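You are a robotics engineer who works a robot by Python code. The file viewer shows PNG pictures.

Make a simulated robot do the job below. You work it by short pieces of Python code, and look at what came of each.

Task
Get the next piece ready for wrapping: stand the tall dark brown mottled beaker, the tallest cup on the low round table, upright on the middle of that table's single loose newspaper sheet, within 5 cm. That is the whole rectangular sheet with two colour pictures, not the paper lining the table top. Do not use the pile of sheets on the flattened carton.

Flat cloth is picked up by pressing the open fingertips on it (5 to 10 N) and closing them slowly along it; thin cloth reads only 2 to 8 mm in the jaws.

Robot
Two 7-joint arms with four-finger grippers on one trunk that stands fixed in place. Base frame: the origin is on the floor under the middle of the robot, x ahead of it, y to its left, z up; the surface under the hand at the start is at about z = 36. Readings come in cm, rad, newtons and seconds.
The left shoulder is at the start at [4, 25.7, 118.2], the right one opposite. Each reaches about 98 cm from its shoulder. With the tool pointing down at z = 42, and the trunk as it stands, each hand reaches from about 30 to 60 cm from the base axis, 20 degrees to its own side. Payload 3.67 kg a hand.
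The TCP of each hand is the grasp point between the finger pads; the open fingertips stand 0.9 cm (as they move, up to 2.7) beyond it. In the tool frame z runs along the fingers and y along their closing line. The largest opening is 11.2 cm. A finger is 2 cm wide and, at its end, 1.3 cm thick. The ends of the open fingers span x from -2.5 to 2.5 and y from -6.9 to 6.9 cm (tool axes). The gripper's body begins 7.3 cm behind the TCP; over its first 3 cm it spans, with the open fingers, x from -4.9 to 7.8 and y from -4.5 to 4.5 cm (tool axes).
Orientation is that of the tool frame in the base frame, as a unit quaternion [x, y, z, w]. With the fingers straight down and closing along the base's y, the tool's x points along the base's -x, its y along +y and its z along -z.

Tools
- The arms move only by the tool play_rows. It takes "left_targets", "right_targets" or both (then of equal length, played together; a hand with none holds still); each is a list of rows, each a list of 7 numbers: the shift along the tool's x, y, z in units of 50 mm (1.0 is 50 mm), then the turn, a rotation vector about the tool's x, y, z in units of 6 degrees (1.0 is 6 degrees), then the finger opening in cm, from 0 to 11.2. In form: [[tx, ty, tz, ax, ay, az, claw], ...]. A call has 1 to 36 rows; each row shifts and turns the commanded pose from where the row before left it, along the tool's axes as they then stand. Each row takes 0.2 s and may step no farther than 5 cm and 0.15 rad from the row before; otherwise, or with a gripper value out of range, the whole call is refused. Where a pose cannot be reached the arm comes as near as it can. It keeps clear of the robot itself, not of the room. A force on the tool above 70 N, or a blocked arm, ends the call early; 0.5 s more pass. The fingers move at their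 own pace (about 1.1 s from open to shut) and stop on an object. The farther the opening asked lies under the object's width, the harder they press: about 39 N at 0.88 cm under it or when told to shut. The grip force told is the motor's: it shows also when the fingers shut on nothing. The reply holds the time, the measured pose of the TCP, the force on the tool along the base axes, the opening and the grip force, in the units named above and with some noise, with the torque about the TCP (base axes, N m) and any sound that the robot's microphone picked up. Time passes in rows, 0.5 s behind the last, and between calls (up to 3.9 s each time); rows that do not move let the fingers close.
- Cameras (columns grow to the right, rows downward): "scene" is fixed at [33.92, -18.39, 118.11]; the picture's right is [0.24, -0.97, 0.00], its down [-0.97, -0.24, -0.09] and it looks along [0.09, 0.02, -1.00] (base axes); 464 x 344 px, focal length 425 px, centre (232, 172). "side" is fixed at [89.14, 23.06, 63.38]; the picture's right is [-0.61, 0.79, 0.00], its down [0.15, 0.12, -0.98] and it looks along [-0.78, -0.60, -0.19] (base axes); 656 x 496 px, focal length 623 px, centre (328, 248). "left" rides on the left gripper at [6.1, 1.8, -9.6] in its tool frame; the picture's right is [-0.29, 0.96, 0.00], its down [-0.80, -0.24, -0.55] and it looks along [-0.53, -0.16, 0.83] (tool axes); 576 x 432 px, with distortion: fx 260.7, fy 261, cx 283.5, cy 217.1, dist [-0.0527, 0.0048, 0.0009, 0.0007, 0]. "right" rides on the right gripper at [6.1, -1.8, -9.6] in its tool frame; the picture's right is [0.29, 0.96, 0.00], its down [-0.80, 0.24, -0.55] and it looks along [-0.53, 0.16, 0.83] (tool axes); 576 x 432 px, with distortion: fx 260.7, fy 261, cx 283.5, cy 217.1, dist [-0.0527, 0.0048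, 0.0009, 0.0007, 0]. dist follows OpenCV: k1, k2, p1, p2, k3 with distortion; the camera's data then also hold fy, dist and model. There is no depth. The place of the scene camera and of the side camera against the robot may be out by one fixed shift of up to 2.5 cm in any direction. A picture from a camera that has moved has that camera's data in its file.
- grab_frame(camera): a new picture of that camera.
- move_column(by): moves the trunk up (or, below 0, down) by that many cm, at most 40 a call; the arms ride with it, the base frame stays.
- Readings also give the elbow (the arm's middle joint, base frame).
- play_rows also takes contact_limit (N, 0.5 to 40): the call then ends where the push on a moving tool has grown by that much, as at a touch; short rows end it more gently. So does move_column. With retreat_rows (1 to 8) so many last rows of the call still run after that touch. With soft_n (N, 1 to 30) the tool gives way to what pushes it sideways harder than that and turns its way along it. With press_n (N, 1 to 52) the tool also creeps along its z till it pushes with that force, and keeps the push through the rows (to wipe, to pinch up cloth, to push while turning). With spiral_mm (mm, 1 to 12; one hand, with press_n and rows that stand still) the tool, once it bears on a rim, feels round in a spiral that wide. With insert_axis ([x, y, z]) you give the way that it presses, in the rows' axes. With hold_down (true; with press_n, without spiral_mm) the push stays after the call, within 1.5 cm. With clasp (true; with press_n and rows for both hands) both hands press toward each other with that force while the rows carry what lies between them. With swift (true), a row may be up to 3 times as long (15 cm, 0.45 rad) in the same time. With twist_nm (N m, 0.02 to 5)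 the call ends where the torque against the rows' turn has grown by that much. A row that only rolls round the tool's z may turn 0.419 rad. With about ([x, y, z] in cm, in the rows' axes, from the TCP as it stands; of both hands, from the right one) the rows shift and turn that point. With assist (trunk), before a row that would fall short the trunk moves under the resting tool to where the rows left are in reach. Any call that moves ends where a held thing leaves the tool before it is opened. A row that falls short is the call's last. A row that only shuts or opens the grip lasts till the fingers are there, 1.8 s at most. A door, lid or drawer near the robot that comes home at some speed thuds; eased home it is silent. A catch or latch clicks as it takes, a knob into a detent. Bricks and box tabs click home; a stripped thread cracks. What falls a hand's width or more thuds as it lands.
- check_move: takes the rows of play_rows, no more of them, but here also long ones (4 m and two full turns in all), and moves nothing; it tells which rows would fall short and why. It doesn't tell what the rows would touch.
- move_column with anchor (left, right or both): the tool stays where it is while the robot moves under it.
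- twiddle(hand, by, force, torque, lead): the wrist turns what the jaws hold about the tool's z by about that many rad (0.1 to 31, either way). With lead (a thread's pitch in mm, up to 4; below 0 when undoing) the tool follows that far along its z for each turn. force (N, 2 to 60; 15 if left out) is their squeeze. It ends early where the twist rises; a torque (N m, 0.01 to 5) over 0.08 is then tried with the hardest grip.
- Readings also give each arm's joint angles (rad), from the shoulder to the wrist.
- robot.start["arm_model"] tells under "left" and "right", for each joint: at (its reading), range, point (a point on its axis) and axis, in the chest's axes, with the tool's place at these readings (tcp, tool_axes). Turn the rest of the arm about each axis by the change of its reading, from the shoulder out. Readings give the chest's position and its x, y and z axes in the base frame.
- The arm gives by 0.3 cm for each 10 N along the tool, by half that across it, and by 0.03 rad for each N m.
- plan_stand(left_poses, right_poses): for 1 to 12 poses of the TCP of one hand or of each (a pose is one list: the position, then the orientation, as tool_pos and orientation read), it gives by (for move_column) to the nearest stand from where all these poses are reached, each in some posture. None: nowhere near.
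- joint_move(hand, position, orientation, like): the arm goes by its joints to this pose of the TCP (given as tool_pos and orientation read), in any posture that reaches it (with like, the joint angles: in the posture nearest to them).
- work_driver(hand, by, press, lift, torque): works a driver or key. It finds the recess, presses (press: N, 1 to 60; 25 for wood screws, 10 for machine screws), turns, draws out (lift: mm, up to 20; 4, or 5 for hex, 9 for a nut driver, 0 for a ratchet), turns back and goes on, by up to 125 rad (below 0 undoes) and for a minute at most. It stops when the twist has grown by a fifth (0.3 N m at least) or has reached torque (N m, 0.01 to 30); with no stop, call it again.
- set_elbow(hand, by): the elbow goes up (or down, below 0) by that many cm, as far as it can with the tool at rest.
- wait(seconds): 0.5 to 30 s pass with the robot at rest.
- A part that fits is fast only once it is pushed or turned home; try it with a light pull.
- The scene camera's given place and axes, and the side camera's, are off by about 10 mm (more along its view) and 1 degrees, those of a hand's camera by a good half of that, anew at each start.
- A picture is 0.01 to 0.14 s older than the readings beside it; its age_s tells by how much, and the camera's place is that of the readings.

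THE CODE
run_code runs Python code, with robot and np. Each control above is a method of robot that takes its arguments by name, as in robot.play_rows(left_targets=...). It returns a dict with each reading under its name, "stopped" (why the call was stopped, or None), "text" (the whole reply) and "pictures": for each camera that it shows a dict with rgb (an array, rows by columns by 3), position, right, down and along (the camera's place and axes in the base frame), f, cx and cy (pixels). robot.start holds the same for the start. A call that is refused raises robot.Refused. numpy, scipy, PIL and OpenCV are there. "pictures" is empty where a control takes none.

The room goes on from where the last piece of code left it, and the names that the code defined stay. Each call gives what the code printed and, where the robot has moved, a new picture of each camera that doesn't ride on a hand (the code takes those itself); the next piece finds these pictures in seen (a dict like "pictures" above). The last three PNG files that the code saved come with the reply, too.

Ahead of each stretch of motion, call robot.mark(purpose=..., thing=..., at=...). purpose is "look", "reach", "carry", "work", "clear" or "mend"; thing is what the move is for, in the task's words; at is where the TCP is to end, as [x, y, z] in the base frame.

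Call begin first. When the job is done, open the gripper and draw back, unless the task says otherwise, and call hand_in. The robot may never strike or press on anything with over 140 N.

Request:
begin()

```text
The code runs in /workdir/runs/start0.
time: 0.0
left_tool_pos: [35.07, -0.72, 68.92]
left_orientation: [-0.001, 1.0, 0.0, -0.001]
left_ft_force: [-0.1, -0.3, 0.7]
left_torque: [0.01, -0.01, -0.04]
left_grip_width: 11.21
left_finger_force: 0.1
left_joint angles: [0.119, 0.194, -0.855, 1.913, 0.225, -1.836, 0.911]
left_elbow: [9.96, 30.23, 83.55]
right_tool_pos: [34.74, -36.97, 63.08]
right_orientation: [-0.001, 1.0, 0.0, -0.001]
right_ft_force: [0.3, -0.1, 0.4]
right_torque: [0.03, -0.04, -0.02]
right_grip_width: 11.22
right_finger_force: 0.0
right_joint angles: [-0.353, 0.885, -0.211, 2.002, 0.707, -1.372, 0.469]
right_elbow: [-0.97, -52.38, 95.6]
trunk travel left (down, up): [-30.3, 21.1]
chest position: [0.33, -0.25, 118.14]
chest axes: [[1.0, -0.0002, -0.0024], [0.0002, 1.0, 0.0016], [0.0024, -0.0016, 1.0]]
at 0 s; pictures: scene, side
```

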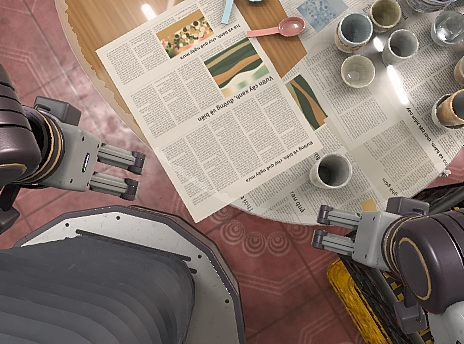

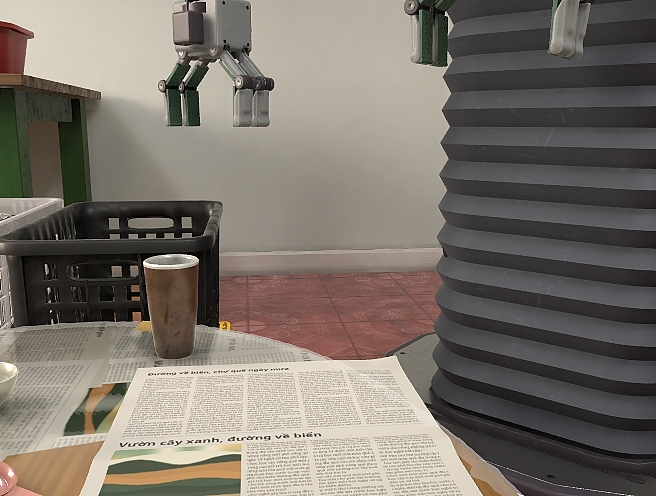

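```python
from PIL import Image
import cv2
print(robot.start.keys())
P = {}
for c in ['scene','side','left','right']:
    r = robot.grab_frame(camera=c)
    p = r['pictures'][c]; P[c]=p
    print(c, {k:v for k,v in p.items() if k!='rgb'})
def save(p,name,s=3,box=None):
    im = Image.fromarray(np.asarray(p['rgb']).astype(np.uint8))
    if box: im = im.crop(box)
    im = im.resize((int(im.width*s), int(im.height*s)), Image.LANCZOS)
    im.save(name)
save(P['scene'],'scene.png',3)
save(P['left'],'left.png',2)
save(P['right'],'right.png',2)
print(robot.start['arm_model'])
```

```text
dict_keys(['stopped', 'text', 'time', 'left_tool_pos', 'left_orientation', 'left_ft_force', 'left_torque', 'left_grip_width', 'left_finger_force', 'left_joint angles', 'left_elbow', 'right_tool_pos', 'right_orientation', 'right_ft_force', 'right_torque', 'right_grip_width', 'right_finger_force', 'right_joint angles', 'right_elbow', 'trunk travel left (down, up)', 'chest position', 'chest axes', 'pictures', 'arm_model'])
scene {'position': array([ 33.92, -18.39, 118.11]), 'right': array([ 0.2437, -0.9699,  0.    ]), 'down': array([-0.9656, -0.2426, -0.0939]), 'along': array([ 0.0911,  0.0229, -0.9956]), 'f': 425.0, 'cx': 232.0, 'cy': 172.0, 'age_s': 0.083}
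side {'position': array([89.14, 23.06, 63.38]), 'right': array([-0.6086,  0.7935,  0.    ]), 'down': array([ 0.153 ,  0.1173, -0.9812]), 'along': array([-0.7786, -0.5971, -0.1928]), 'f': 622.9, 'cx': 328.0, 'cy': 248.0, 'age_s': 0.101}
left {'position': array([29.06,  1.18, 78.58]), 'right': array([0.2882, 0.9576, 0.0015]), 'down': array([ 0.7974, -0.2408,  0.5533]), 'along': array([ 0.5302, -0.1583, -0.833 ]), 'f': 260.7, 'cx': 283.5, 'cy': 217.1, 'fy': 261.0, 'dist': array([-0.0527,  0.0048,  0.0009,  0.0007,  0.    ]), 'model': 'radial', 'age_s': 0.029}
right {'position': array([ 28.72, -38.75,  72.79]), 'right': array([-0.2889,  0.9574,  0.0012]), 'down': array([0.7976, 0.2399, 0.5533]), 'along': array([ 0.5294,  0.1609, -0.8329]), 'f': 260.7, 'cx': 283.5, 'cy': 217.1, 'fy': 261.0, 'dist': array([-0.0527,  0.0048,  0.0009,  0.0007,  0.    ]), 'model': 'radial', 'age_s': 0.038}
{'left': {'at': [0.11868, 0.19443, -0.85556, 1.91271, 0.22427, -1.83626, 0.91159], 'range': [[-1.15192, 2.96706], [-0.40143, 2.56563], [-2.56563, 2.56563], [0.03491, 2.51327], [-2.86234, 2.86234], [-2.00713, 2.00713], [-3.00197, 3.00197]], 'point': [[3.71, 18.29, 0.07], [3.71, 25.84, 0.06], [4.96, 27.86, -10.21], [10.04, 30.18, -34.39], [18.67, 20.22, -34.03], [34.71, -0.49, -26.8], [34.73, -0.5, -32.3]], 'axis': [[0.0, -1.0, 0.0016], [0.9927, 0.0002, 0.1209], [-0.1186, -0.1917, 0.9743], [-0.7341, -0.6437, -0.2161], [-0.5901, 0.7623, -0.266], [-0.7905, -0.6125, -0.0017], [-0.0037, 0.002, 1.0]], 'slides': [False, False, False, False, False, False, False], 'tcp': [34.79, -0.53, -48.95], 'tool_axes': [[-1.0, 0.0001, -0.0037], [0.0001, 1.0, -0.002], [0.0037, -0.002, -1.0]]}, 'right': {'at': [-0.35168, 0.88471, -0.21136, 2.00119, 0.70668, -1.37218, 0.4688], 'range': [[-1.15192, 2.96706], [-0.40143,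 2.56563], [-2.56563, 2.56563], [0.03491, 2.51327], [-2.86234, 2.86234], [-2.00713, 2.00713], [-3.00197, 3.00197]], 'point': [[3.71, -17.92, 0.13], [3.71, -25.47, 0.14], [1.43, -33.64, -6.12], [-1.12, -52.27, -22.31], [10.6, -48.7, -27.21], [34.37, -36.66, -32.51], [34.39, -36.67, -38.01]], 'axis': [[0.0, -1.0, 0.0016], [-0.9396, 0.0005, 0.3423], [-0.2168, -0.7747, -0.594], [0.456, -0.6184, 0.64], [0.8749, 0.4433, -0.1951], [0.4527, -0.8917, 0.0041], [0.0039, -0.0027, -1.0]], 'slides': [False, False, False, False, False, False, False], 'tcp': [34.45, -36.72, -54.66], 'tool_axes': [[-1.0, -0.001, -0.0039], [-0.001, 1.0, -0.0027], [0.0039, -0.0027, -1.0]]}}
at 0 s; pictures: scene.png, left.png, right.png
```

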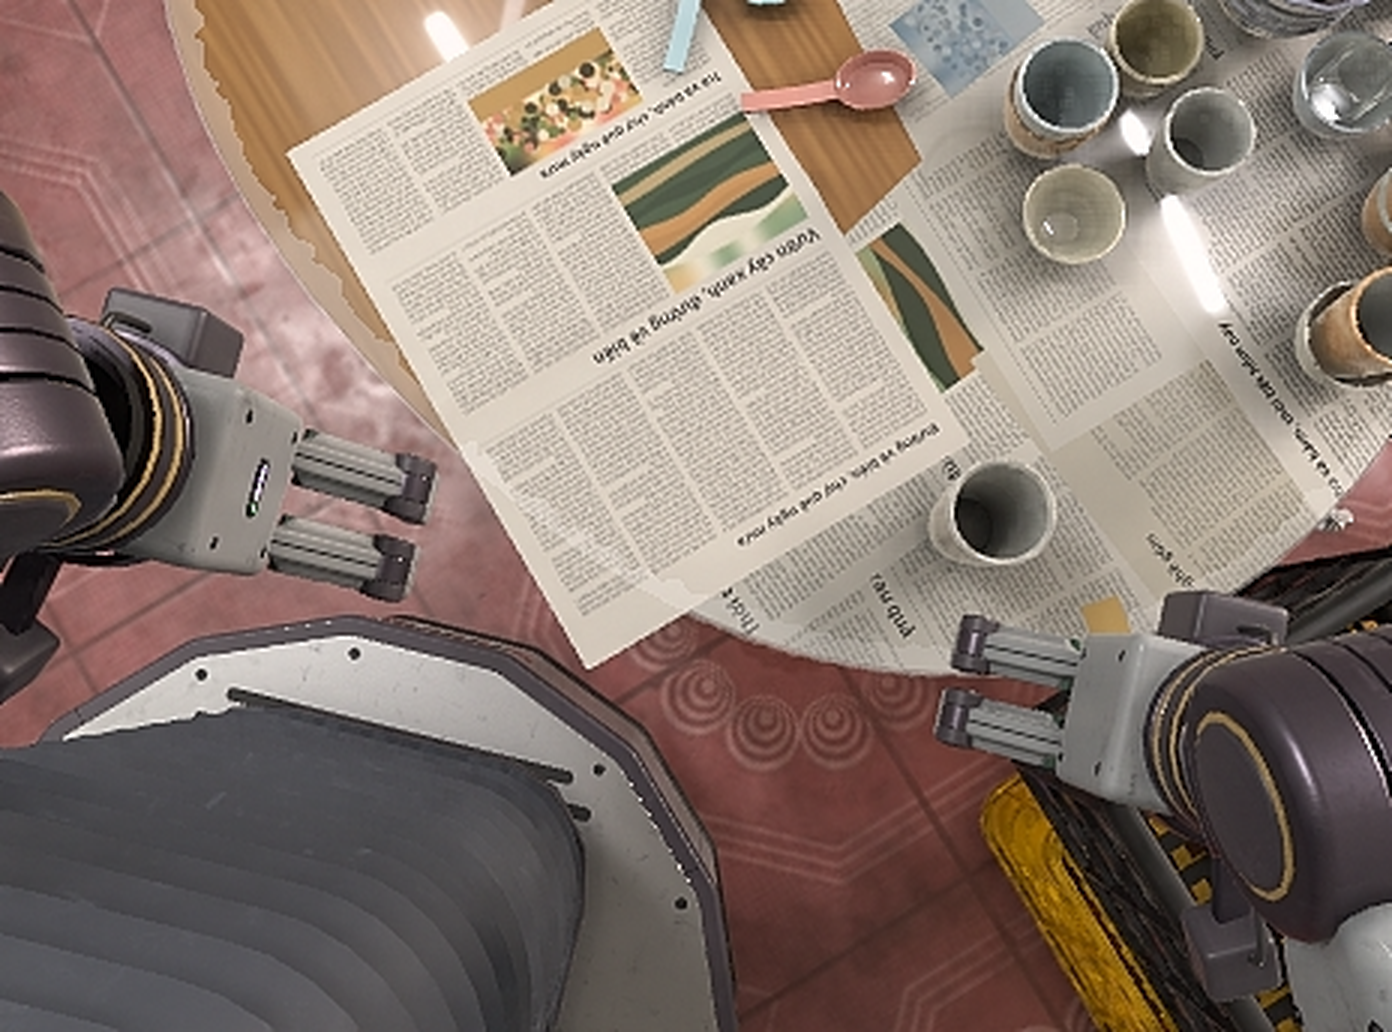

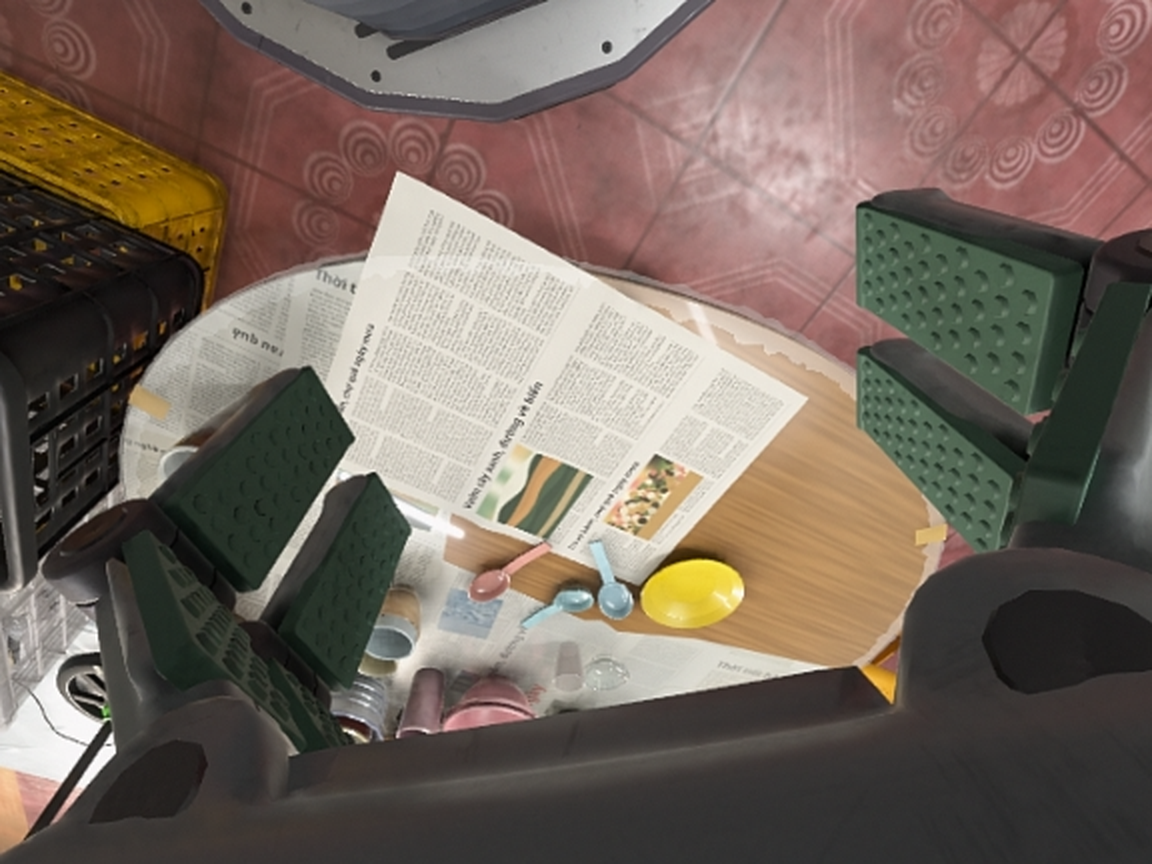

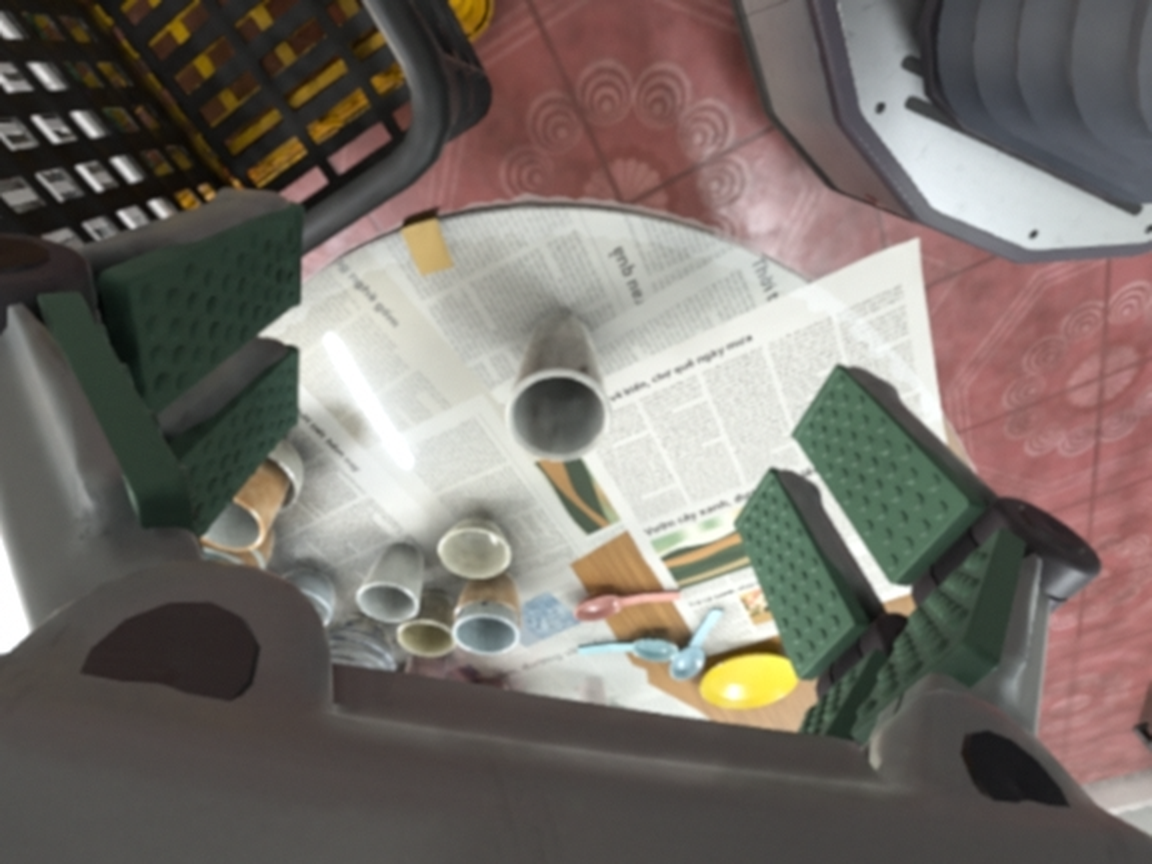

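```python
save(P['side'],'a.png',6,(110,230,250,380))
save(P['scene'],'b.png',10,(295,135,375,205))
save(P['right'],'c.png',8,(230,135,330,245))
```

```text
at 0 s; pictures: a.png, b.png, c.png
```

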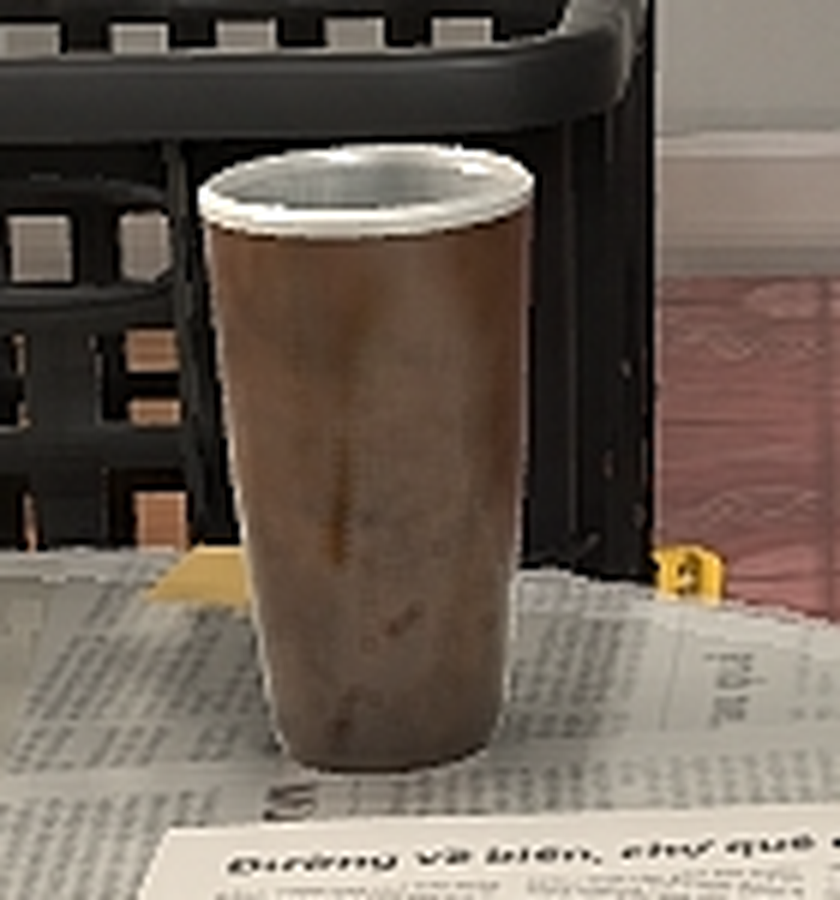

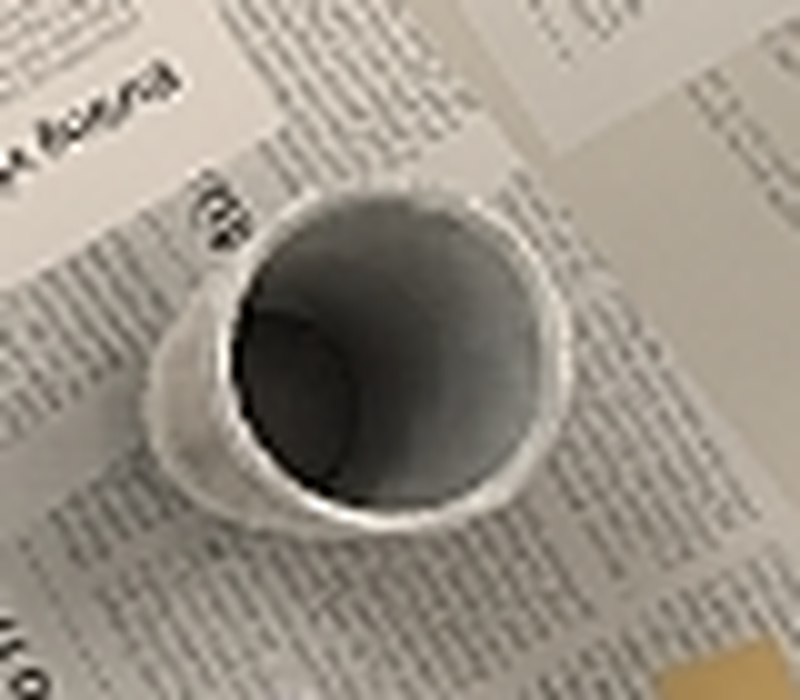

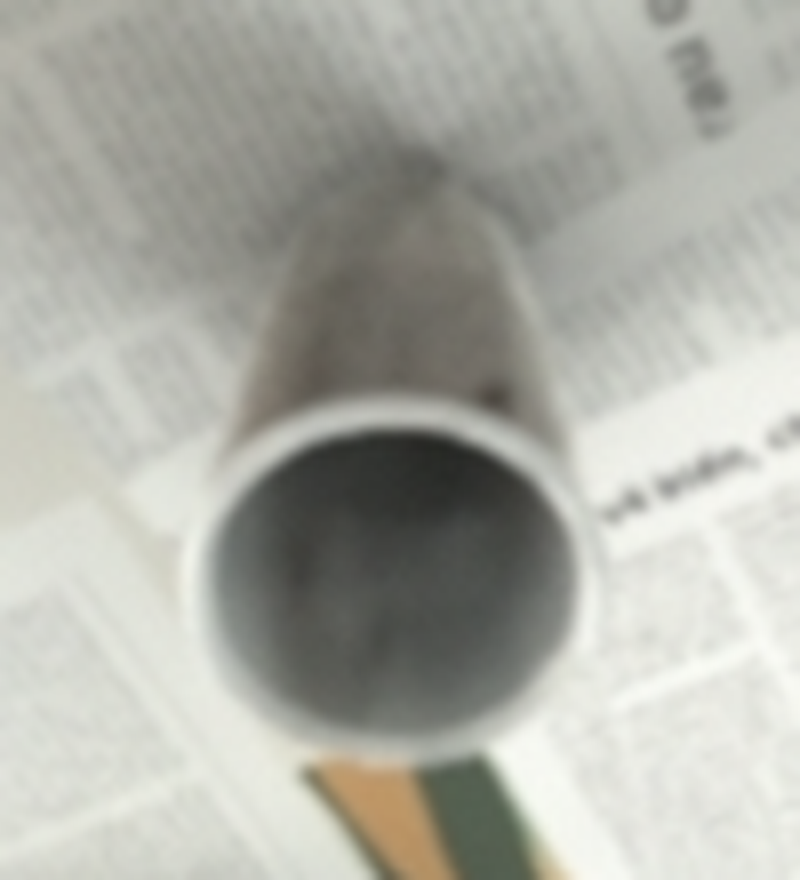

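```python
def ray(p,u,v):
    f=p['f']; fy=p.get('fy',f)
    if 'dist' in p:
        K=np.array([[f,0,p['cx']],[0,fy,p['cy']],[0,0,1]])
        x,y=cv2.undistortPoints(np.array([[[u,v]]],float),K,np.array(p['dist'],float))[0,0]
    else: x,y=(u-p['cx'])/f,(v-p['cy'])/fy
    d=np.array(p['along'])+x*np.array(p['right'])+y*np.array(p['down'])
    return np.array(p['position'],float), d/np.linalg.norm(d)
def onz(p,u,v,z):
    o,d=ray(p,u,v); return o+d*(z-o[2])/d[2]
def tri(obs):
    A=np.zeros((3,3));b=np.zeros(3);R=[ray(*o) for o in obs]
    for o,d in R:
        M=np.eye(3)-np.outer(d,d);A+=M;b+=M@o
    X=np.linalg.solve(A,b)
    return X,[round(float(np.linalg.norm(np.cross(X-o,d))),2) for o,d in R]
def proj(p,X):
    X=np.array(X,float)-p['position']
    c=np.array([X@p['right'],X@p['down'],X@p['along']])
    x,y=c[0]/c[2],c[1]/c[2]
    if 'dist' in p:
        k1,k2,p1,p2,k3=p['dist'];r2=x*x+y*y;s=1+k1*r2+k2*r2*r2
        x,y=x*s+2*p1*x*y+p2*(r2+2*x*x),y*s+p1*(r2+2*y*y)+2*p2*x*y
    return np.array([p['cx']+p['f']*x,p['cy']+p.get('fy',p['f'])*y])
np.set_printoptions(precision=2,suppress=True)
S,D,L,R=P['scene'],P['side'],P['left'],P['right']
rimS=(S,295+39.3,135+35.6); rimD=(D,110+367/6,230+188/6); rimR=(R,230+395/8,135+580/8)
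print('rim',tri([rimS,rimD,rimR]),tri([rimS,rimD]),tri([rimS,rimR]),tri([rimD,rimR]))
# sheet corners
cA=[(S,588/3,669/3),(L,398/2,171/2),(R,918/2,239/2),(D,395,357)]
cB=[(S,288/3,153/3),(L,808/2,399/2)]
cC=[(S,968/3,441/3),(D,138,368)]
for n,c in zip('ABC',[cA,cB,cC]):
    print(n,tri(c))
    for o in c: print('   ',onz(*o,36))
print('D',onz(L,640/2,585/2,36))
print('A LR',tri(cA[1:3]))
for n,c in dict(pinkspoon=[(S,873/3,80/3),(L,490/2,585/2),(R,598/2,607/2)], pinktip=[(S,743/3,101/3),(L,549/2,547/2),(R,679/2,597/2)],bluetip=[(S,673/3,70/3),(L,596/2,542/2),(R,717/2,611/2)]).items():
    print(n,tri(c),tri(c[1:]))
print('base front', onz(D,110+390/6,230+772/6,36))
```

```text
rim (array([ 44.33, -34.02,  47.53]), [0.87, 0.47, 0.85]) (array([ 44.81, -33.26,  48.15]), [0.18, 0.18]) (array([ 45.37, -34.07,  44.4 ]), [0.18, 0.18]) (array([ 43.66, -34.81,  47.74]), [0.14, 0.14])
A (array([ 29.84, -12.5 ,  36.4 ]), [0.48, 0.43, 0.74, 0.52])
    [ 30.22 -12.2   36.  ]
    [ 29.97 -12.2   36.  ]
    [ 29.44 -12.97  36.  ]
    [ 27.75 -13.84  36.  ]
B (array([58.07, 15.51, 37.07]), [0.23, 0.23])
    [58.33 15.71 36.  ]
    [58.93 16.13 36.  ]
C (array([ 50.48, -32.45,  37.26]), [0.3, 0.3])
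    [ 50.5  -32.47  36.  ]
    [ 48.73 -35.49  36.  ]
D [79.86 -4.74 36.  ]
A LR (array([ 29.72, -12.43,  35.24]), [0.27, 0.27])
pinkspoon (array([ 72.8 , -21.46,  36.61]), [0.71, 0.79, 0.67]) (array([ 73.42, -21.83,  36.27]), [0.6, 0.6])
pinktip (array([ 69.7 , -13.18,  35.7 ]), [0.58, 0.74, 0.56]) (array([ 70.23, -13.39,  35.4 ]), [0.56, 0.56])
bluetip (array([70.79, -7.97, 35.49]), [0.54, 0.66, 0.47]) (array([71.41, -8.07, 35.15]), [0.46, 0.46])
base front [ 44.25 -34.45  36.  ]
at 0 s; pictures: none, as the robot has not moved
```

```python
save(P['left'],'a.png',6,(150,260,350,380))
save(P['right'],'b.png',5,(90,210,330,360))
save(P['side'],'c.png',2)
```

```text
at 0 s; pictures: a.png, b.png, c.png
```

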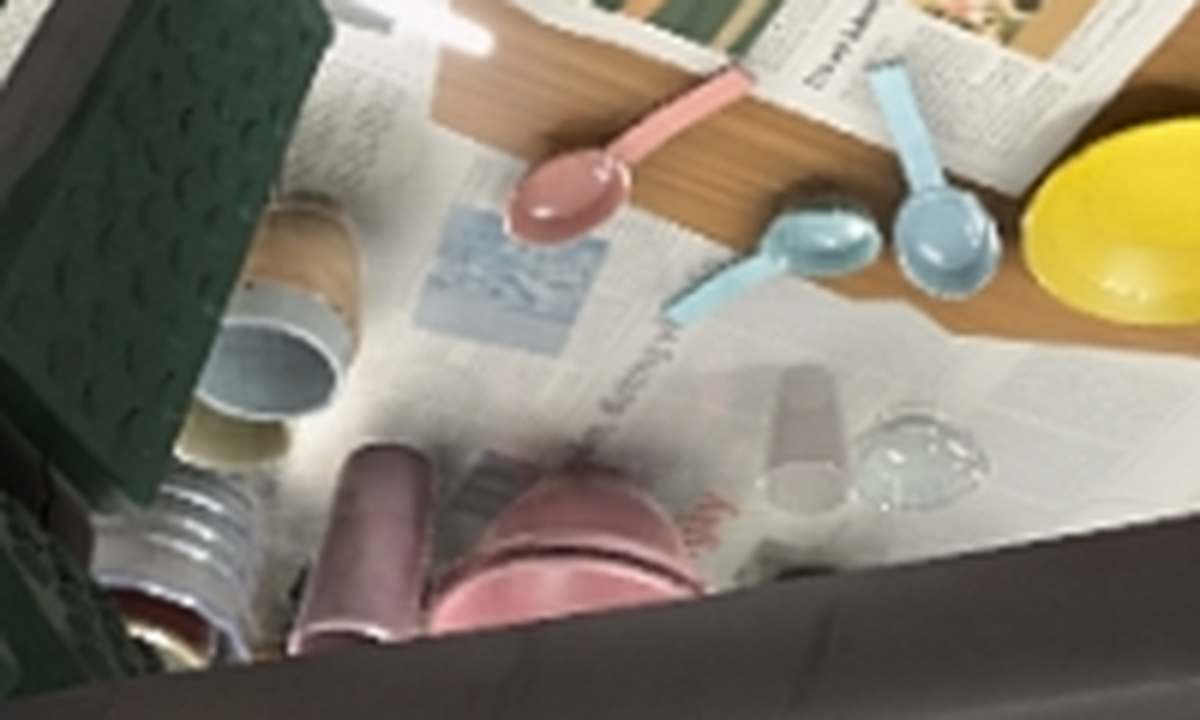

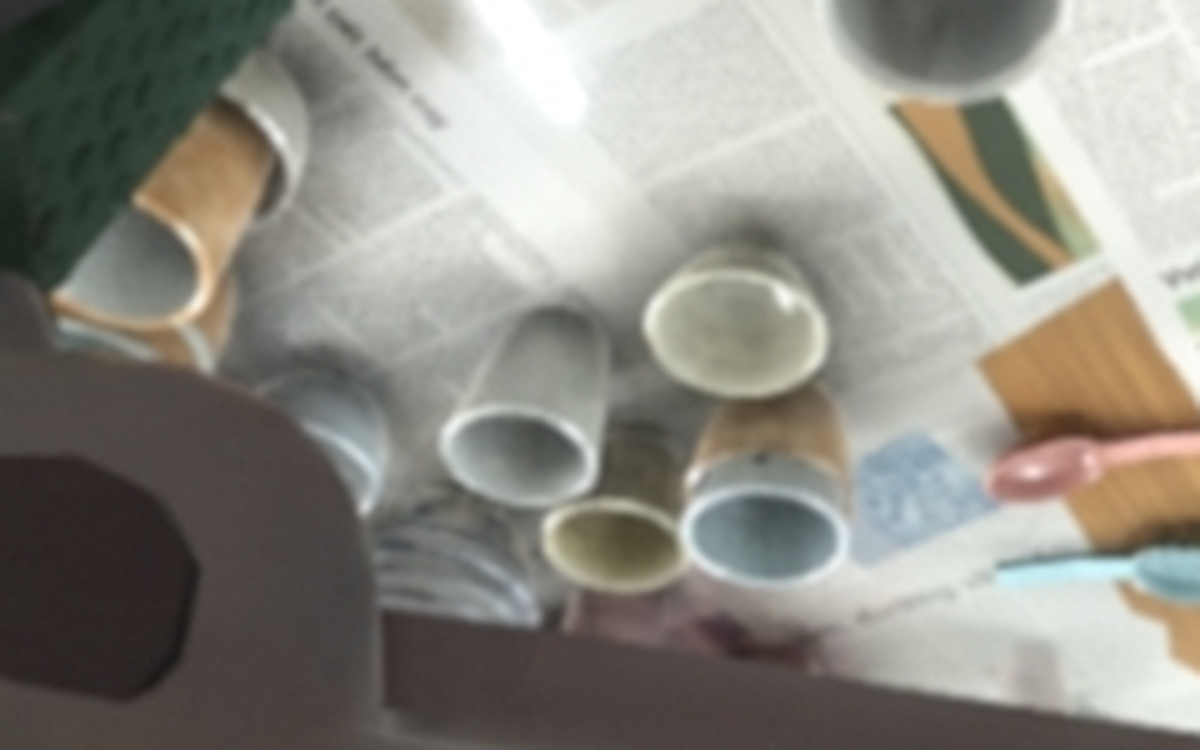

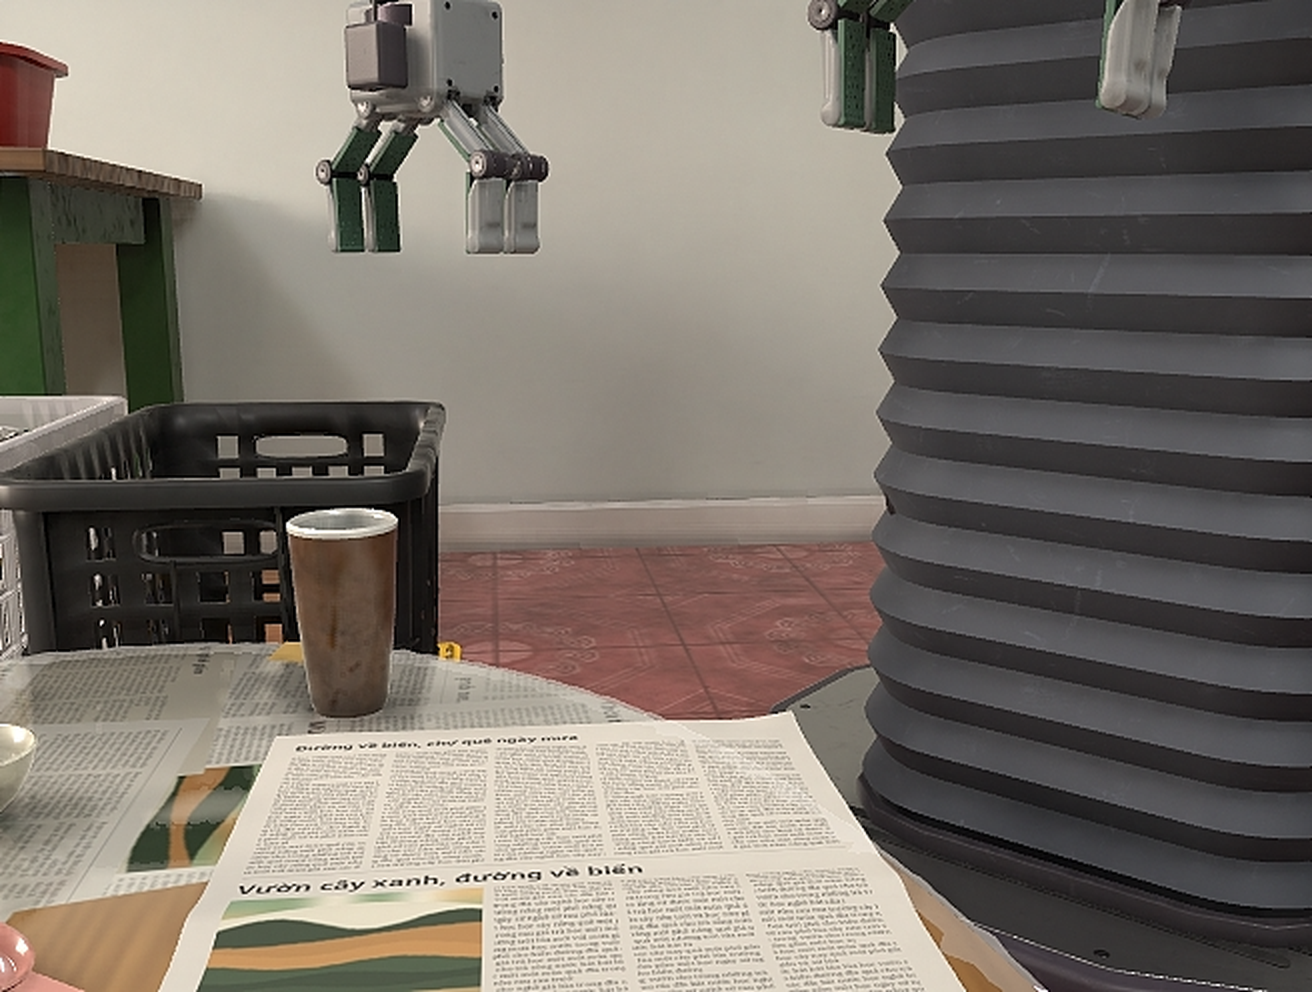

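```python
from scipy.optimize import least_squares
from scipy.spatial.transform import Rotation as Rot
F={
'A':dict(S=(588/3,669/3),L=(398/2,171/2),R=(918/2,239/2),D=(792/2,712/2)),
'B':dict(S=(288/3,153/3),L=(808/2,399/2)),
'C':dict(S=(295+28.5,135+11.8),D=(110+170/6,230+829/6)),
'w1':dict(S=(921/3,160/3),R=(90+977/5,210+362/5),D=(13/2,912/2),L=(150+432/6,260+121/6)),
'w2':dict(S=(843/3,232/3),R=(90+1118/5,210+277/5),D=(207/2,881/2)),
'g':dict(S=(897/3,223/3),R=(90+1022/5,210+286/5),D=(126/2,872/2)),
't1':dict(S=(1083/3,603/3),R=(455/2,266/2),L=(168/2,402/2)),
't2':dict(S=(1120/3,597/3),R=(421/2,275/2),L=(163/2,421/2),D=(110+148/6,230+598/6)),
'p1':dict(S=(611/3,185/3),L=(595/2,477/2)),
'p3':dict(S=(809/3,219/3),L=(494/2,521/2),D=(226/2,901/2)),
'p4':dict(S=(675/3,293/3),L=(513/2,444/2),D=(483/2,888/2)),
'pinktip':dict(S=(743/3,101/3),L=(150+745/6,260+78/6),R=(679/2,597/2)),
'bluetip':dict(S=(673/3,70/3),L=(150+887/6,260+65/6),R=(717/2,611/2)),
'rim':dict(S=rimS[1:],D=rimD[1:],R=rimR[1:]),
'bolt1':dict(S=(598/3,769/3),L=(376/2,76/2),R=(1033/2,234/2)),
'bolt2':dict(S=(681/3,903/3),L=(247/2,8/2),R=(880/2,107/2)),
'bolt3':dict(S=(355/3,653/3),L=(607/2,47/2)),
}
flat=['B','C','w1','w2','g','t1','t2','p1','p3','p4']
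cams=dict(S=S,D=D,L=L,R=R); cn=list(cams); fn=list(F)
def adj(p,v):
    q=dict(p); r=Rot.from_rotvec(v[3:]); q['position']=p['position']+v[:3]
    for k in ['right','down','along']: q[k]=r.apply(p[k])
    return q
X0=np.array([tri([(cams[c],u-.5,v-.5) for c,(u,v) in F[n].items()])[0] for n in fn])
def res(x):
    out=[];cs={}
    for i,c in enumerate(cn):
        v=x[6*i:6*i+6];cs[c]=adj(cams[c],v)
        sp,sr=(1.2,0.012) if c in 'SD' else (0.35,0.007)
        out+=list(v[:3]/sp)+list(v[3:]/sr)
    X=x[25:].reshape(-1,3)
    for n,Xn in zip(fn,X):
        for c,uv in F[n].items(): out+=list((proj(cs[c],Xn)-(np.array(uv)-.5))/0.8)
        if n in flat: out.append((Xn[2]-x[24])/0.15)
    out.append((x[24]-36)/0.6)
    out+=list((proj(cs['D'],[34.74,-36.97,62.18])-np.array([436/2-.5,252/2-.5]))/2)
    return np.array(out)
sol=least_squares(res,np.r_[np.zeros(24),36,X0.ravel()])
x=sol.x;print(sol.cost,x[24]);print(x[:24].reshape(4,6)*[1,1,1,57.3,57.3,57.3])
XX=dict(zip(fn,x[25:].reshape(-1,3)))
for n in fn: print(n,XX[n])
C={c:adj(cams[c],x[6*i:6*i+6]) for i,c in enumerate(cn)}
zt=x[24]
Dc=onz(C['L'],150+1018/6-.5,260+196/6-.5,zt);print('D',Dc,'mid',(XX['B']+XX['C'])/2,(XX['A']+Dc)/2)
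zr=XX['rim'][2]
print('dia',np.linalg.norm(onz(C['S'],295+21.2,170.6,zr)-onz(C['S'],295+57.3,170.6,zr)),np.linalg.norm(onz(C['R'],230+185/8,207.5,zr)-onz(C['R'],230+603/8,207.5,zr)))
for nm,(l,r,v) in dict(rim=(198,535,192),u1=(207,530,250),u2=(218,527,360),mid=(235,525,480),low=(255,517,620),bot=(275,503,730)).items():
    o,d1=ray(C['D'],110+l/6-.5,230+v/6-.5);o,d2=ray(C['D'],110+r/6-.5,230+v/6-.5)
    dm=(d1+d2)/2;t=np.linalg.norm((XX['rim']-o)[:2])/np.linalg.norm(dm[:2])
    print(nm,o+dm*t,np.linalg.norm(d1-d2)*t)
```

```text
1244.7057167271012 35.015724233764146
[[ 0.3  10.14 -0.57 -6.06 -0.02 -2.74]
 [ 1.54  0.69 -0.42  2.    1.14 -0.07]
 [ 0.13 -1.47 -1.78  1.01 -0.56  0.36]
 [-0.14  0.41  2.62  0.02  1.38  0.71]]
A [ 29.65 -11.36  36.49]
B [59.21 15.31 34.98]
C [ 50.58 -32.47  35.04]
w1 [ 68.71 -25.38  34.87]
w2 [ 62.37 -21.14  35.1 ]
g [ 64.05 -24.7   34.96]
t1 [ 41.33 -42.78  34.58]
t2 [ 42.53 -44.91  34.65]
p1 [62.05 -5.81 35.05]
p3 [ 63.25 -18.42  35.49]
p4 [ 55.33 -11.59  35.38]
pinktip [ 68.62 -12.86  36.76]
bluetip [69.49 -7.86 36.86]
rim [ 44.99 -33.14  46.1 ]
bolt1 [25.56 -9.84 43.73]
bolt2 [ 19.52 -18.23  34.67]
bolt3 [27.38  5.48 21.56]
D [79.78 -5.27 35.02] mid [54.9  -8.58 35.01] [54.71 -8.31 35.75]
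dia 6.47049640039156 6.794860541849155
rim [ 45.18 -33.29  46.33] 6.342912558150602
u1 [ 45.16 -33.28  45.17] 6.100057020676017
u2 [ 45.12 -33.24  42.95] 5.873901620385145
mid [ 45.03 -33.17  40.5 ] 5.554887520292926
low [ 44.96 -33.12  37.59] 5.062204695200313
bot [ 44.94 -33.1   35.28] 4.434778749246947
at 0 s; pictures: none, as the robot has not moved
```

```python
for n in ['bolt1','bolt2','bolt3']: 
    print(n,tri([(cams[c],u-.5,v-.5) for c,(u,v) in F[n].items()])); F.pop(n)
fn=list(F)
X0=np.array([tri([(cams[c],u-.5,v-.5) for c,(u,v) in F[n].items()])[0] for n in fn])
sol=least_squares(res,np.r_[np.zeros(24),36,X0.ravel()],loss='soft_l1',f_scale=2)
x=sol.x;print(sol.cost,x[24]);print(x[:24].reshape(4,6)*[1,1,1,57.3,57.3,57.3])
XX=dict(zip(fn,x[25:].reshape(-1,3)))
C={c:adj(cams[c],x[6*i:6*i+6]) for i,c in enumerate(cn)}
for n in fn: print(n,XX[n],{c:proj(C[c],XX[n])-np.array(uv)+.5 for c,uv in F[n].items()})
zt=x[24]
Dc=onz(C['L'],150+1018/6-.5,260+196/6-.5,zt);print('D',Dc,'mid',(XX['B']+XX['C'])/2,(XX['A']+Dc)/2)
zr=XX['rim'][2]
print('dia',np.linalg.norm(onz(C['S'],295+21.2,170.6,zr)-onz(C['S'],295+57.3,170.6,zr)),np.linalg.norm(onz(C['R'],230+185/8,207.5,zr)-onz(C['R'],230+603/8,207.5,zr)))
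for nm,(l,r,v) in dict(rim=(198,535,192),u1=(207,530,250),u2=(218,527,360),mid=(235,525,480),low=(255,517,620),bot=(275,503,730)).items():
    o,d1=ray(C['D'],110+l/6-.5,230+v/6-.5);o,d2=ray(C['D'],110+r/6-.5,230+v/6-.5)
    dm=(d1+d2)/2;t=np.linalg.norm((XX['rim']-o)[:2])/np.linalg.norm(dm[:2])
    print(nm,o+dm*t,np.linalg.norm(d1-d2)*t)
```

```text
bolt1 (array([ 25.45, -11.69,  41.62]), [2.91, 2.37, 1.67])
bolt2 (array([ 19.19, -19.65,  34.29]), [2.65, 2.46, 3.92])
bolt3 (array([26.64,  5.48, 24.87]), [0.15, 0.15])
38.88380606888839 35.636543701535494
[[-0.64 -0.39  1.63 -0.22 -0.14 -0.46]
 [ 0.62  0.38 -0.97  0.19  0.03  0.17]
 [ 0.09 -0.31 -0.27 -0.03  0.23 -0.01]
 [ 0.18  0.05  0.2   0.15 -0.43  0.16]]
A [ 29.82 -12.62  35.77] {'S': array([-0.07,  0.01]), 'L': array([-0.31,  0.23]), 'R': array([-0.22,  0.05]), 'D': array([0.45, 0.01])}
B [58.77 15.71 35.62] {'S': array([-0.05,  0.29]), 'L': array([0.09, 0.31])}
C [ 50.53 -33.7   35.6 ] {'S': array([-0.09, -0.02]), 'D': array([-0.04, -0.12])}
w1 [ 68.67 -26.26  35.58] {'S': array([ 0.02, -0.32]), 'R': array([-0.18,  0.26]), 'D': array([ 0.12, -0.08]), 'L': array([-0.06, -0.18])}
w2 [ 62.32 -22.25  35.59] {'S': array([-0.04,  0.5 ]), 'R': array([0.37, 0.28]), 'D': array([-0.22, -0.06])}
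g [ 63.99 -25.77  35.56] {'S': array([ 0.62, -0.21]), 'R': array([0.06, 0.47]), 'D': array([0.29, 0.  ])}
t1 [ 41.4  -43.29  35.67] {'S': array([-0.15,  1.5 ]), 'R': array([-0.17, -0.2 ]), 'L': array([0.97, 1.1 ])}
t2 [ 42.73 -45.48  35.61] {'S': array([-0.39, -0.42]), 'R': array([ 0.34, -0.24]), 'L': array([-0.55, -0.2 ]), 'D': array([-0.52, -0.15])}
p1 [61.86 -6.12 35.62] {'S': array([-0.25, -0.03]), 'L': array([-0.23,  0.12])}
p3 [ 63.12 -19.57  35.88] {'S': array([-0.5 , -2.39]), 'L': array([-7.88, -2.69]), 'D': array([0.02, 0.38])}
p4 [ 55.5  -12.33  35.67] {'S': array([0.6 , 0.68]), 'L': array([ 2.07, -0.46]), 'D': array([-0.32, -0.16])}
pinktip [ 69.55 -13.59  36.07] {'S': array([0.22, 0.11]), 'L': array([0.21, 0.11]), 'R': array([ 0.1 , -0.06])}
bluetip [70.65 -8.38 35.91] {'S': array([ 0.06, -0.07]), 'L': array([0.01, 0.34]), 'R': array([ 0.19, -0.39])}
rim [ 44.66 -34.47  46.74] {'S': array([ 0.09, -0.16]), 'D': array([0.4 , 0.08]), 'R': array([-0.28,  0.13])}
D [79.48 -5.25 35.64] mid [54.65 -9.   35.61] [54.65 -8.93 35.7 ]
dia 6.244281683456445 6.201397815557384
rim [ 44.68 -34.48  46.67] 6.362150546485465
u1 [ 44.69 -34.49  45.51] 6.1173193968422455
u2 [ 44.71 -34.5   43.29] 5.888246644512329
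mid [ 44.69 -34.49  40.84] 5.566121905702198
low [ 44.7  -34.5   37.94] 5.069902570644894
bot [ 44.74 -34.52  35.63] 4.439729208530405
at 0 s; pictures: none, as the robot has not moved
```

```python
q=[0,1,0,0]
print('crate corner',tri([(C['R'],420/2,150/2),(C['D'],420/2,480/2)]))
b=onz(C['L'],150+390/6,260+470/6,zt);o,d=ray(C['L'],150+355/6,260+650/6);t=np.linalg.norm((b-o)[:2])/np.linalg.norm(d[:2]);print('pink tumbler',b,o+d*t)
print('grey',tri([(C['S'],1210/3,130/3),(C['R'],90+520/5,210+453/5)]))
print(robot.plan_stand(right_poses=[[44.7,-34.5,52]+q,[44.7,-34.5,43.8]+q,[54.65,-9,49]+q,[54.65,-9,43.3]+q,[54.65,-9,56]+q])['text'])
def tool_row(dw,g): return [-dw[0]/5,dw[1]/5,-dw[2]/5,0,0,0,g]
pts=np.array([[34.74,-36.97,63.08],[44.7,-34.5,52],[44.7,-34.5,43.8],[44.7,-34.5,49],[54.65,-9,49],[54.65,-9,43.3]])
print(robot.check_move(right_targets=[tool_row(d,11.2) for d in np.diff(pts,axis=0)])['text'])
```

```text
crate corner (array([ 32.14, -43.5 ,  46.64]), [1.19, 1.19])
pink tumbler [ 90.41 -38.25  35.64] [ 90.54 -38.05  44.16]
grey (array([ 72.27, -43.17,  41.57]), [0.1, 0.1])
by: -30.0
every row is in reach
at 0 s; pictures: scene, side
```

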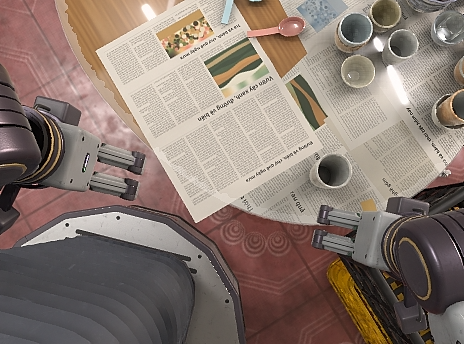

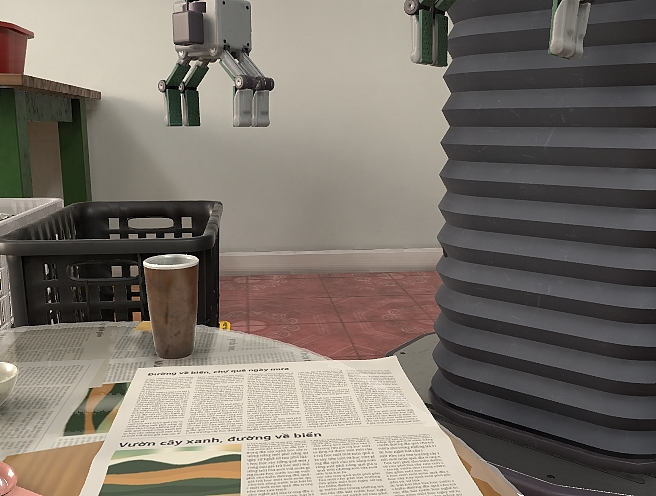

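```python
for p_ in [[44.7,-34.5,52],[44.7,-34.5,43.8],[54.65,-9,49],[54.65,-9,43.3],[54.65,-9,56]]:
    print(p_,robot.plan_stand(right_poses=[p_+q])['text'])
for end in [[54.65,-9,42],[54.65,-9,40],[54.65,-9,37],[57,-7,42],[60,-5,42]]:
    pp=np.vstack([pts[:-1],end])
    print(end,robot.check_move(right_targets=[tool_row(d,11.2) for d in np.diff(pp,axis=0)])['text'])
```

```text
[44.7, -34.5, 52] by: 0.0
[44.7, -34.5, 43.8] by: -10.0
[54.65, -9, 49] by: -20.0
[54.65, -9, 43.3] by: -30.0
[54.65, -9, 56] by: -20.0
[54.65, -9, 42] right hand would fall short: row 5 (row 5: the arm is stretched; short by 0.4 cm and 0.0 rad; the last pose is in reach with the trunk moved by -10.0 cm; with assist the robot looks for a place from which the rows are in reach)
[54.65, -9, 40] right hand would fall short: row 5 (row 5: the arm is stretched; short by 2.3 cm and 0.0 rad; the last pose is in reach with the trunk moved by -15.0 cm; with assist the robot looks for a place from which the rows are in reach)
[54.65, -9, 37] right hand would fall short: row 5 (row 5: the arm is stretched; short by 5.4 cm and 0.0 rad; the last pose is in reach with the trunk moved by -15.0 cm; with assist the robot looks for a place from which the rows are in reach)
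[57, -7, 42] right hand would fall short: row 5 (row 5: the arm is stretched; short by 2.7 cm and 0.0 rad; the last pose is in reach with the trunk moved by -15.0 cm; with assist the robot looks for a place from which the rows are in reach)
[60, -5, 42] right hand would fall short: row 5 (row 5: the arm is stretched; short by 5.2 cm and 0.0 rad; the last pose is in reach with the trunk moved by -20.0 cm; with assist the robot looks for a place from which the rows are in reach)
at 0 s; pictures: scene, side
```

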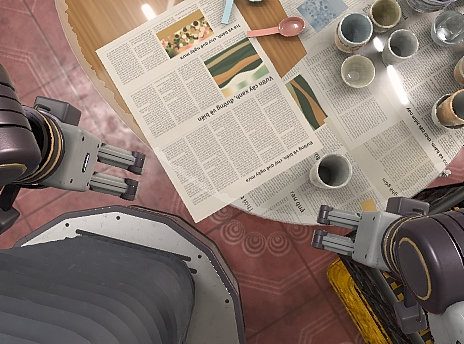

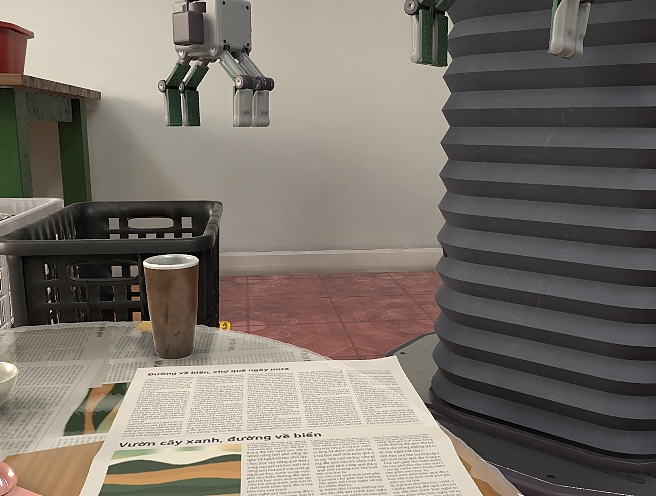

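```python
Rt=Rot.from_quat(robot.start['right_orientation']).as_matrix()
cmd=np.array(robot.start['right_tool_pos'],float)
def rows_to(points,g):
    global cmd
    rows=[];gs=np.broadcast_to(g,(len(points),))
    for p_,gg in zip(points,gs):
        d=Rt.T@(np.array(p_)-cmd)/5;cmd=np.array(p_,float)
        rows.append([float(d[0]),float(d[1]),float(d[2]),0,0,0,float(gg)])
    return rows
def ease(a,b,n):
    s=np.arange(1,n+1)/n;s=s*s*(3-2*s)
    return [np.array(a)+(np.array(b)-np.array(a))*k for k in s]
robot.mark(purpose='reach',thing='tall dark brown mottled beaker',at=[44.7,-34.5,44.0])
r=robot.play_rows(right_targets=rows_to(ease(cmd,[44.7,-34.5,61.3],5),11.2));print(r['text'])
R1=robot.grab_frame(camera='right')['pictures']['right']
if r['stopped'] is None:
    r=robot.move_column(by=-10);print(r['text']);cmd=cmd+[0,0,-10]
g=robot.grab_frame(camera='right');R2=g['pictures']['right']
save(R1,'a.png',2);save(R2,'b.png',2)
```

```text
time: 2.1
left_tool_pos: [35.02, -0.71, 68.89]
left_orientation: [-0.001, 1.0, 0.0, -0.001]
left_ft_force: [0.0, 0.5, -0.5]
left_torque: [0.0, 0.0, -0.01]
left_grip_width: 11.21
left_finger_force: 0.0
left_joint angles: [0.119, 0.194, -0.857, 1.913, 0.223, -1.838, 0.913]
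left_elbow: [10.0, 30.14, 83.78]
right_tool_pos: [44.69, -34.4, 61.43]
right_orientation: [-0.001, 1.0, 0.001, -0.001]
right_ft_force: [-1.1, 0.2, 0.1]
right_torque: [0.01, -0.02, -0.05]
right_grip_width: 11.22
right_finger_force: 0.0
right_joint angles: [0.009, 0.71, -0.38, 1.731, 0.66, -1.459, 0.393]
right_elbow: [7.33, -47.69, 90.69]
right joints allow a turn about the tool's z of: [3.142, -3.665]
trunk travel left (down, up): [-30.3, 21.1]
chest position: [0.38, -0.22, 118.14]
chest axes: [[1.0, 0.0001, -0.0029], [-0.0001, 1.0, 0.0014], [0.0029, -0.0014, 1.0]]
time: 3.0
left_tool_pos: [35.04, -0.8, 68.18]
left_orientation: [-0.001, 1.0, 0.0, -0.001]
left_ft_force: [0.1, 0.7, -0.5]
left_torque: [0.03, 0.01, -0.01]
left_grip_width: 11.21
left_finger_force: 0.1
left_joint angles: [0.119, 0.195, -0.857, 1.915, 0.223, -1.838, 0.913]
left_elbow: [9.97, 30.08, 82.94]
left hand out of reach, approached as far as the arm can: row 1 (row 1: the arm would meet the robot's body; short by 9.1 cm and 0.0 rad)
right_tool_pos: [44.52, -34.53, 60.69]
right_orientation: [-0.001, 1.0, 0.001, -0.001]
right_ft_force: [0.0, 0.4, 0.3]
right_torque: [-0.01, 0.04, -0.02]
right_grip_width: 11.22
right_finger_force: 0.1
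right_joint angles: [0.009, 0.712, -0.379, 1.733, 0.66, -1.461, 0.394]
right_elbow: [7.29, -47.78, 90.19]
trunk travel left (down, up): [-29.4, 22.0]
chest position: [0.32, -0.14, 117.19]
chest axes: [[1.0, 0.0, -0.0028], [0.0, 1.0, 0.0014], [0.0028, -0.0014, 1.0]]
at 3 s; pictures: scene, side, a.png, b.png
```

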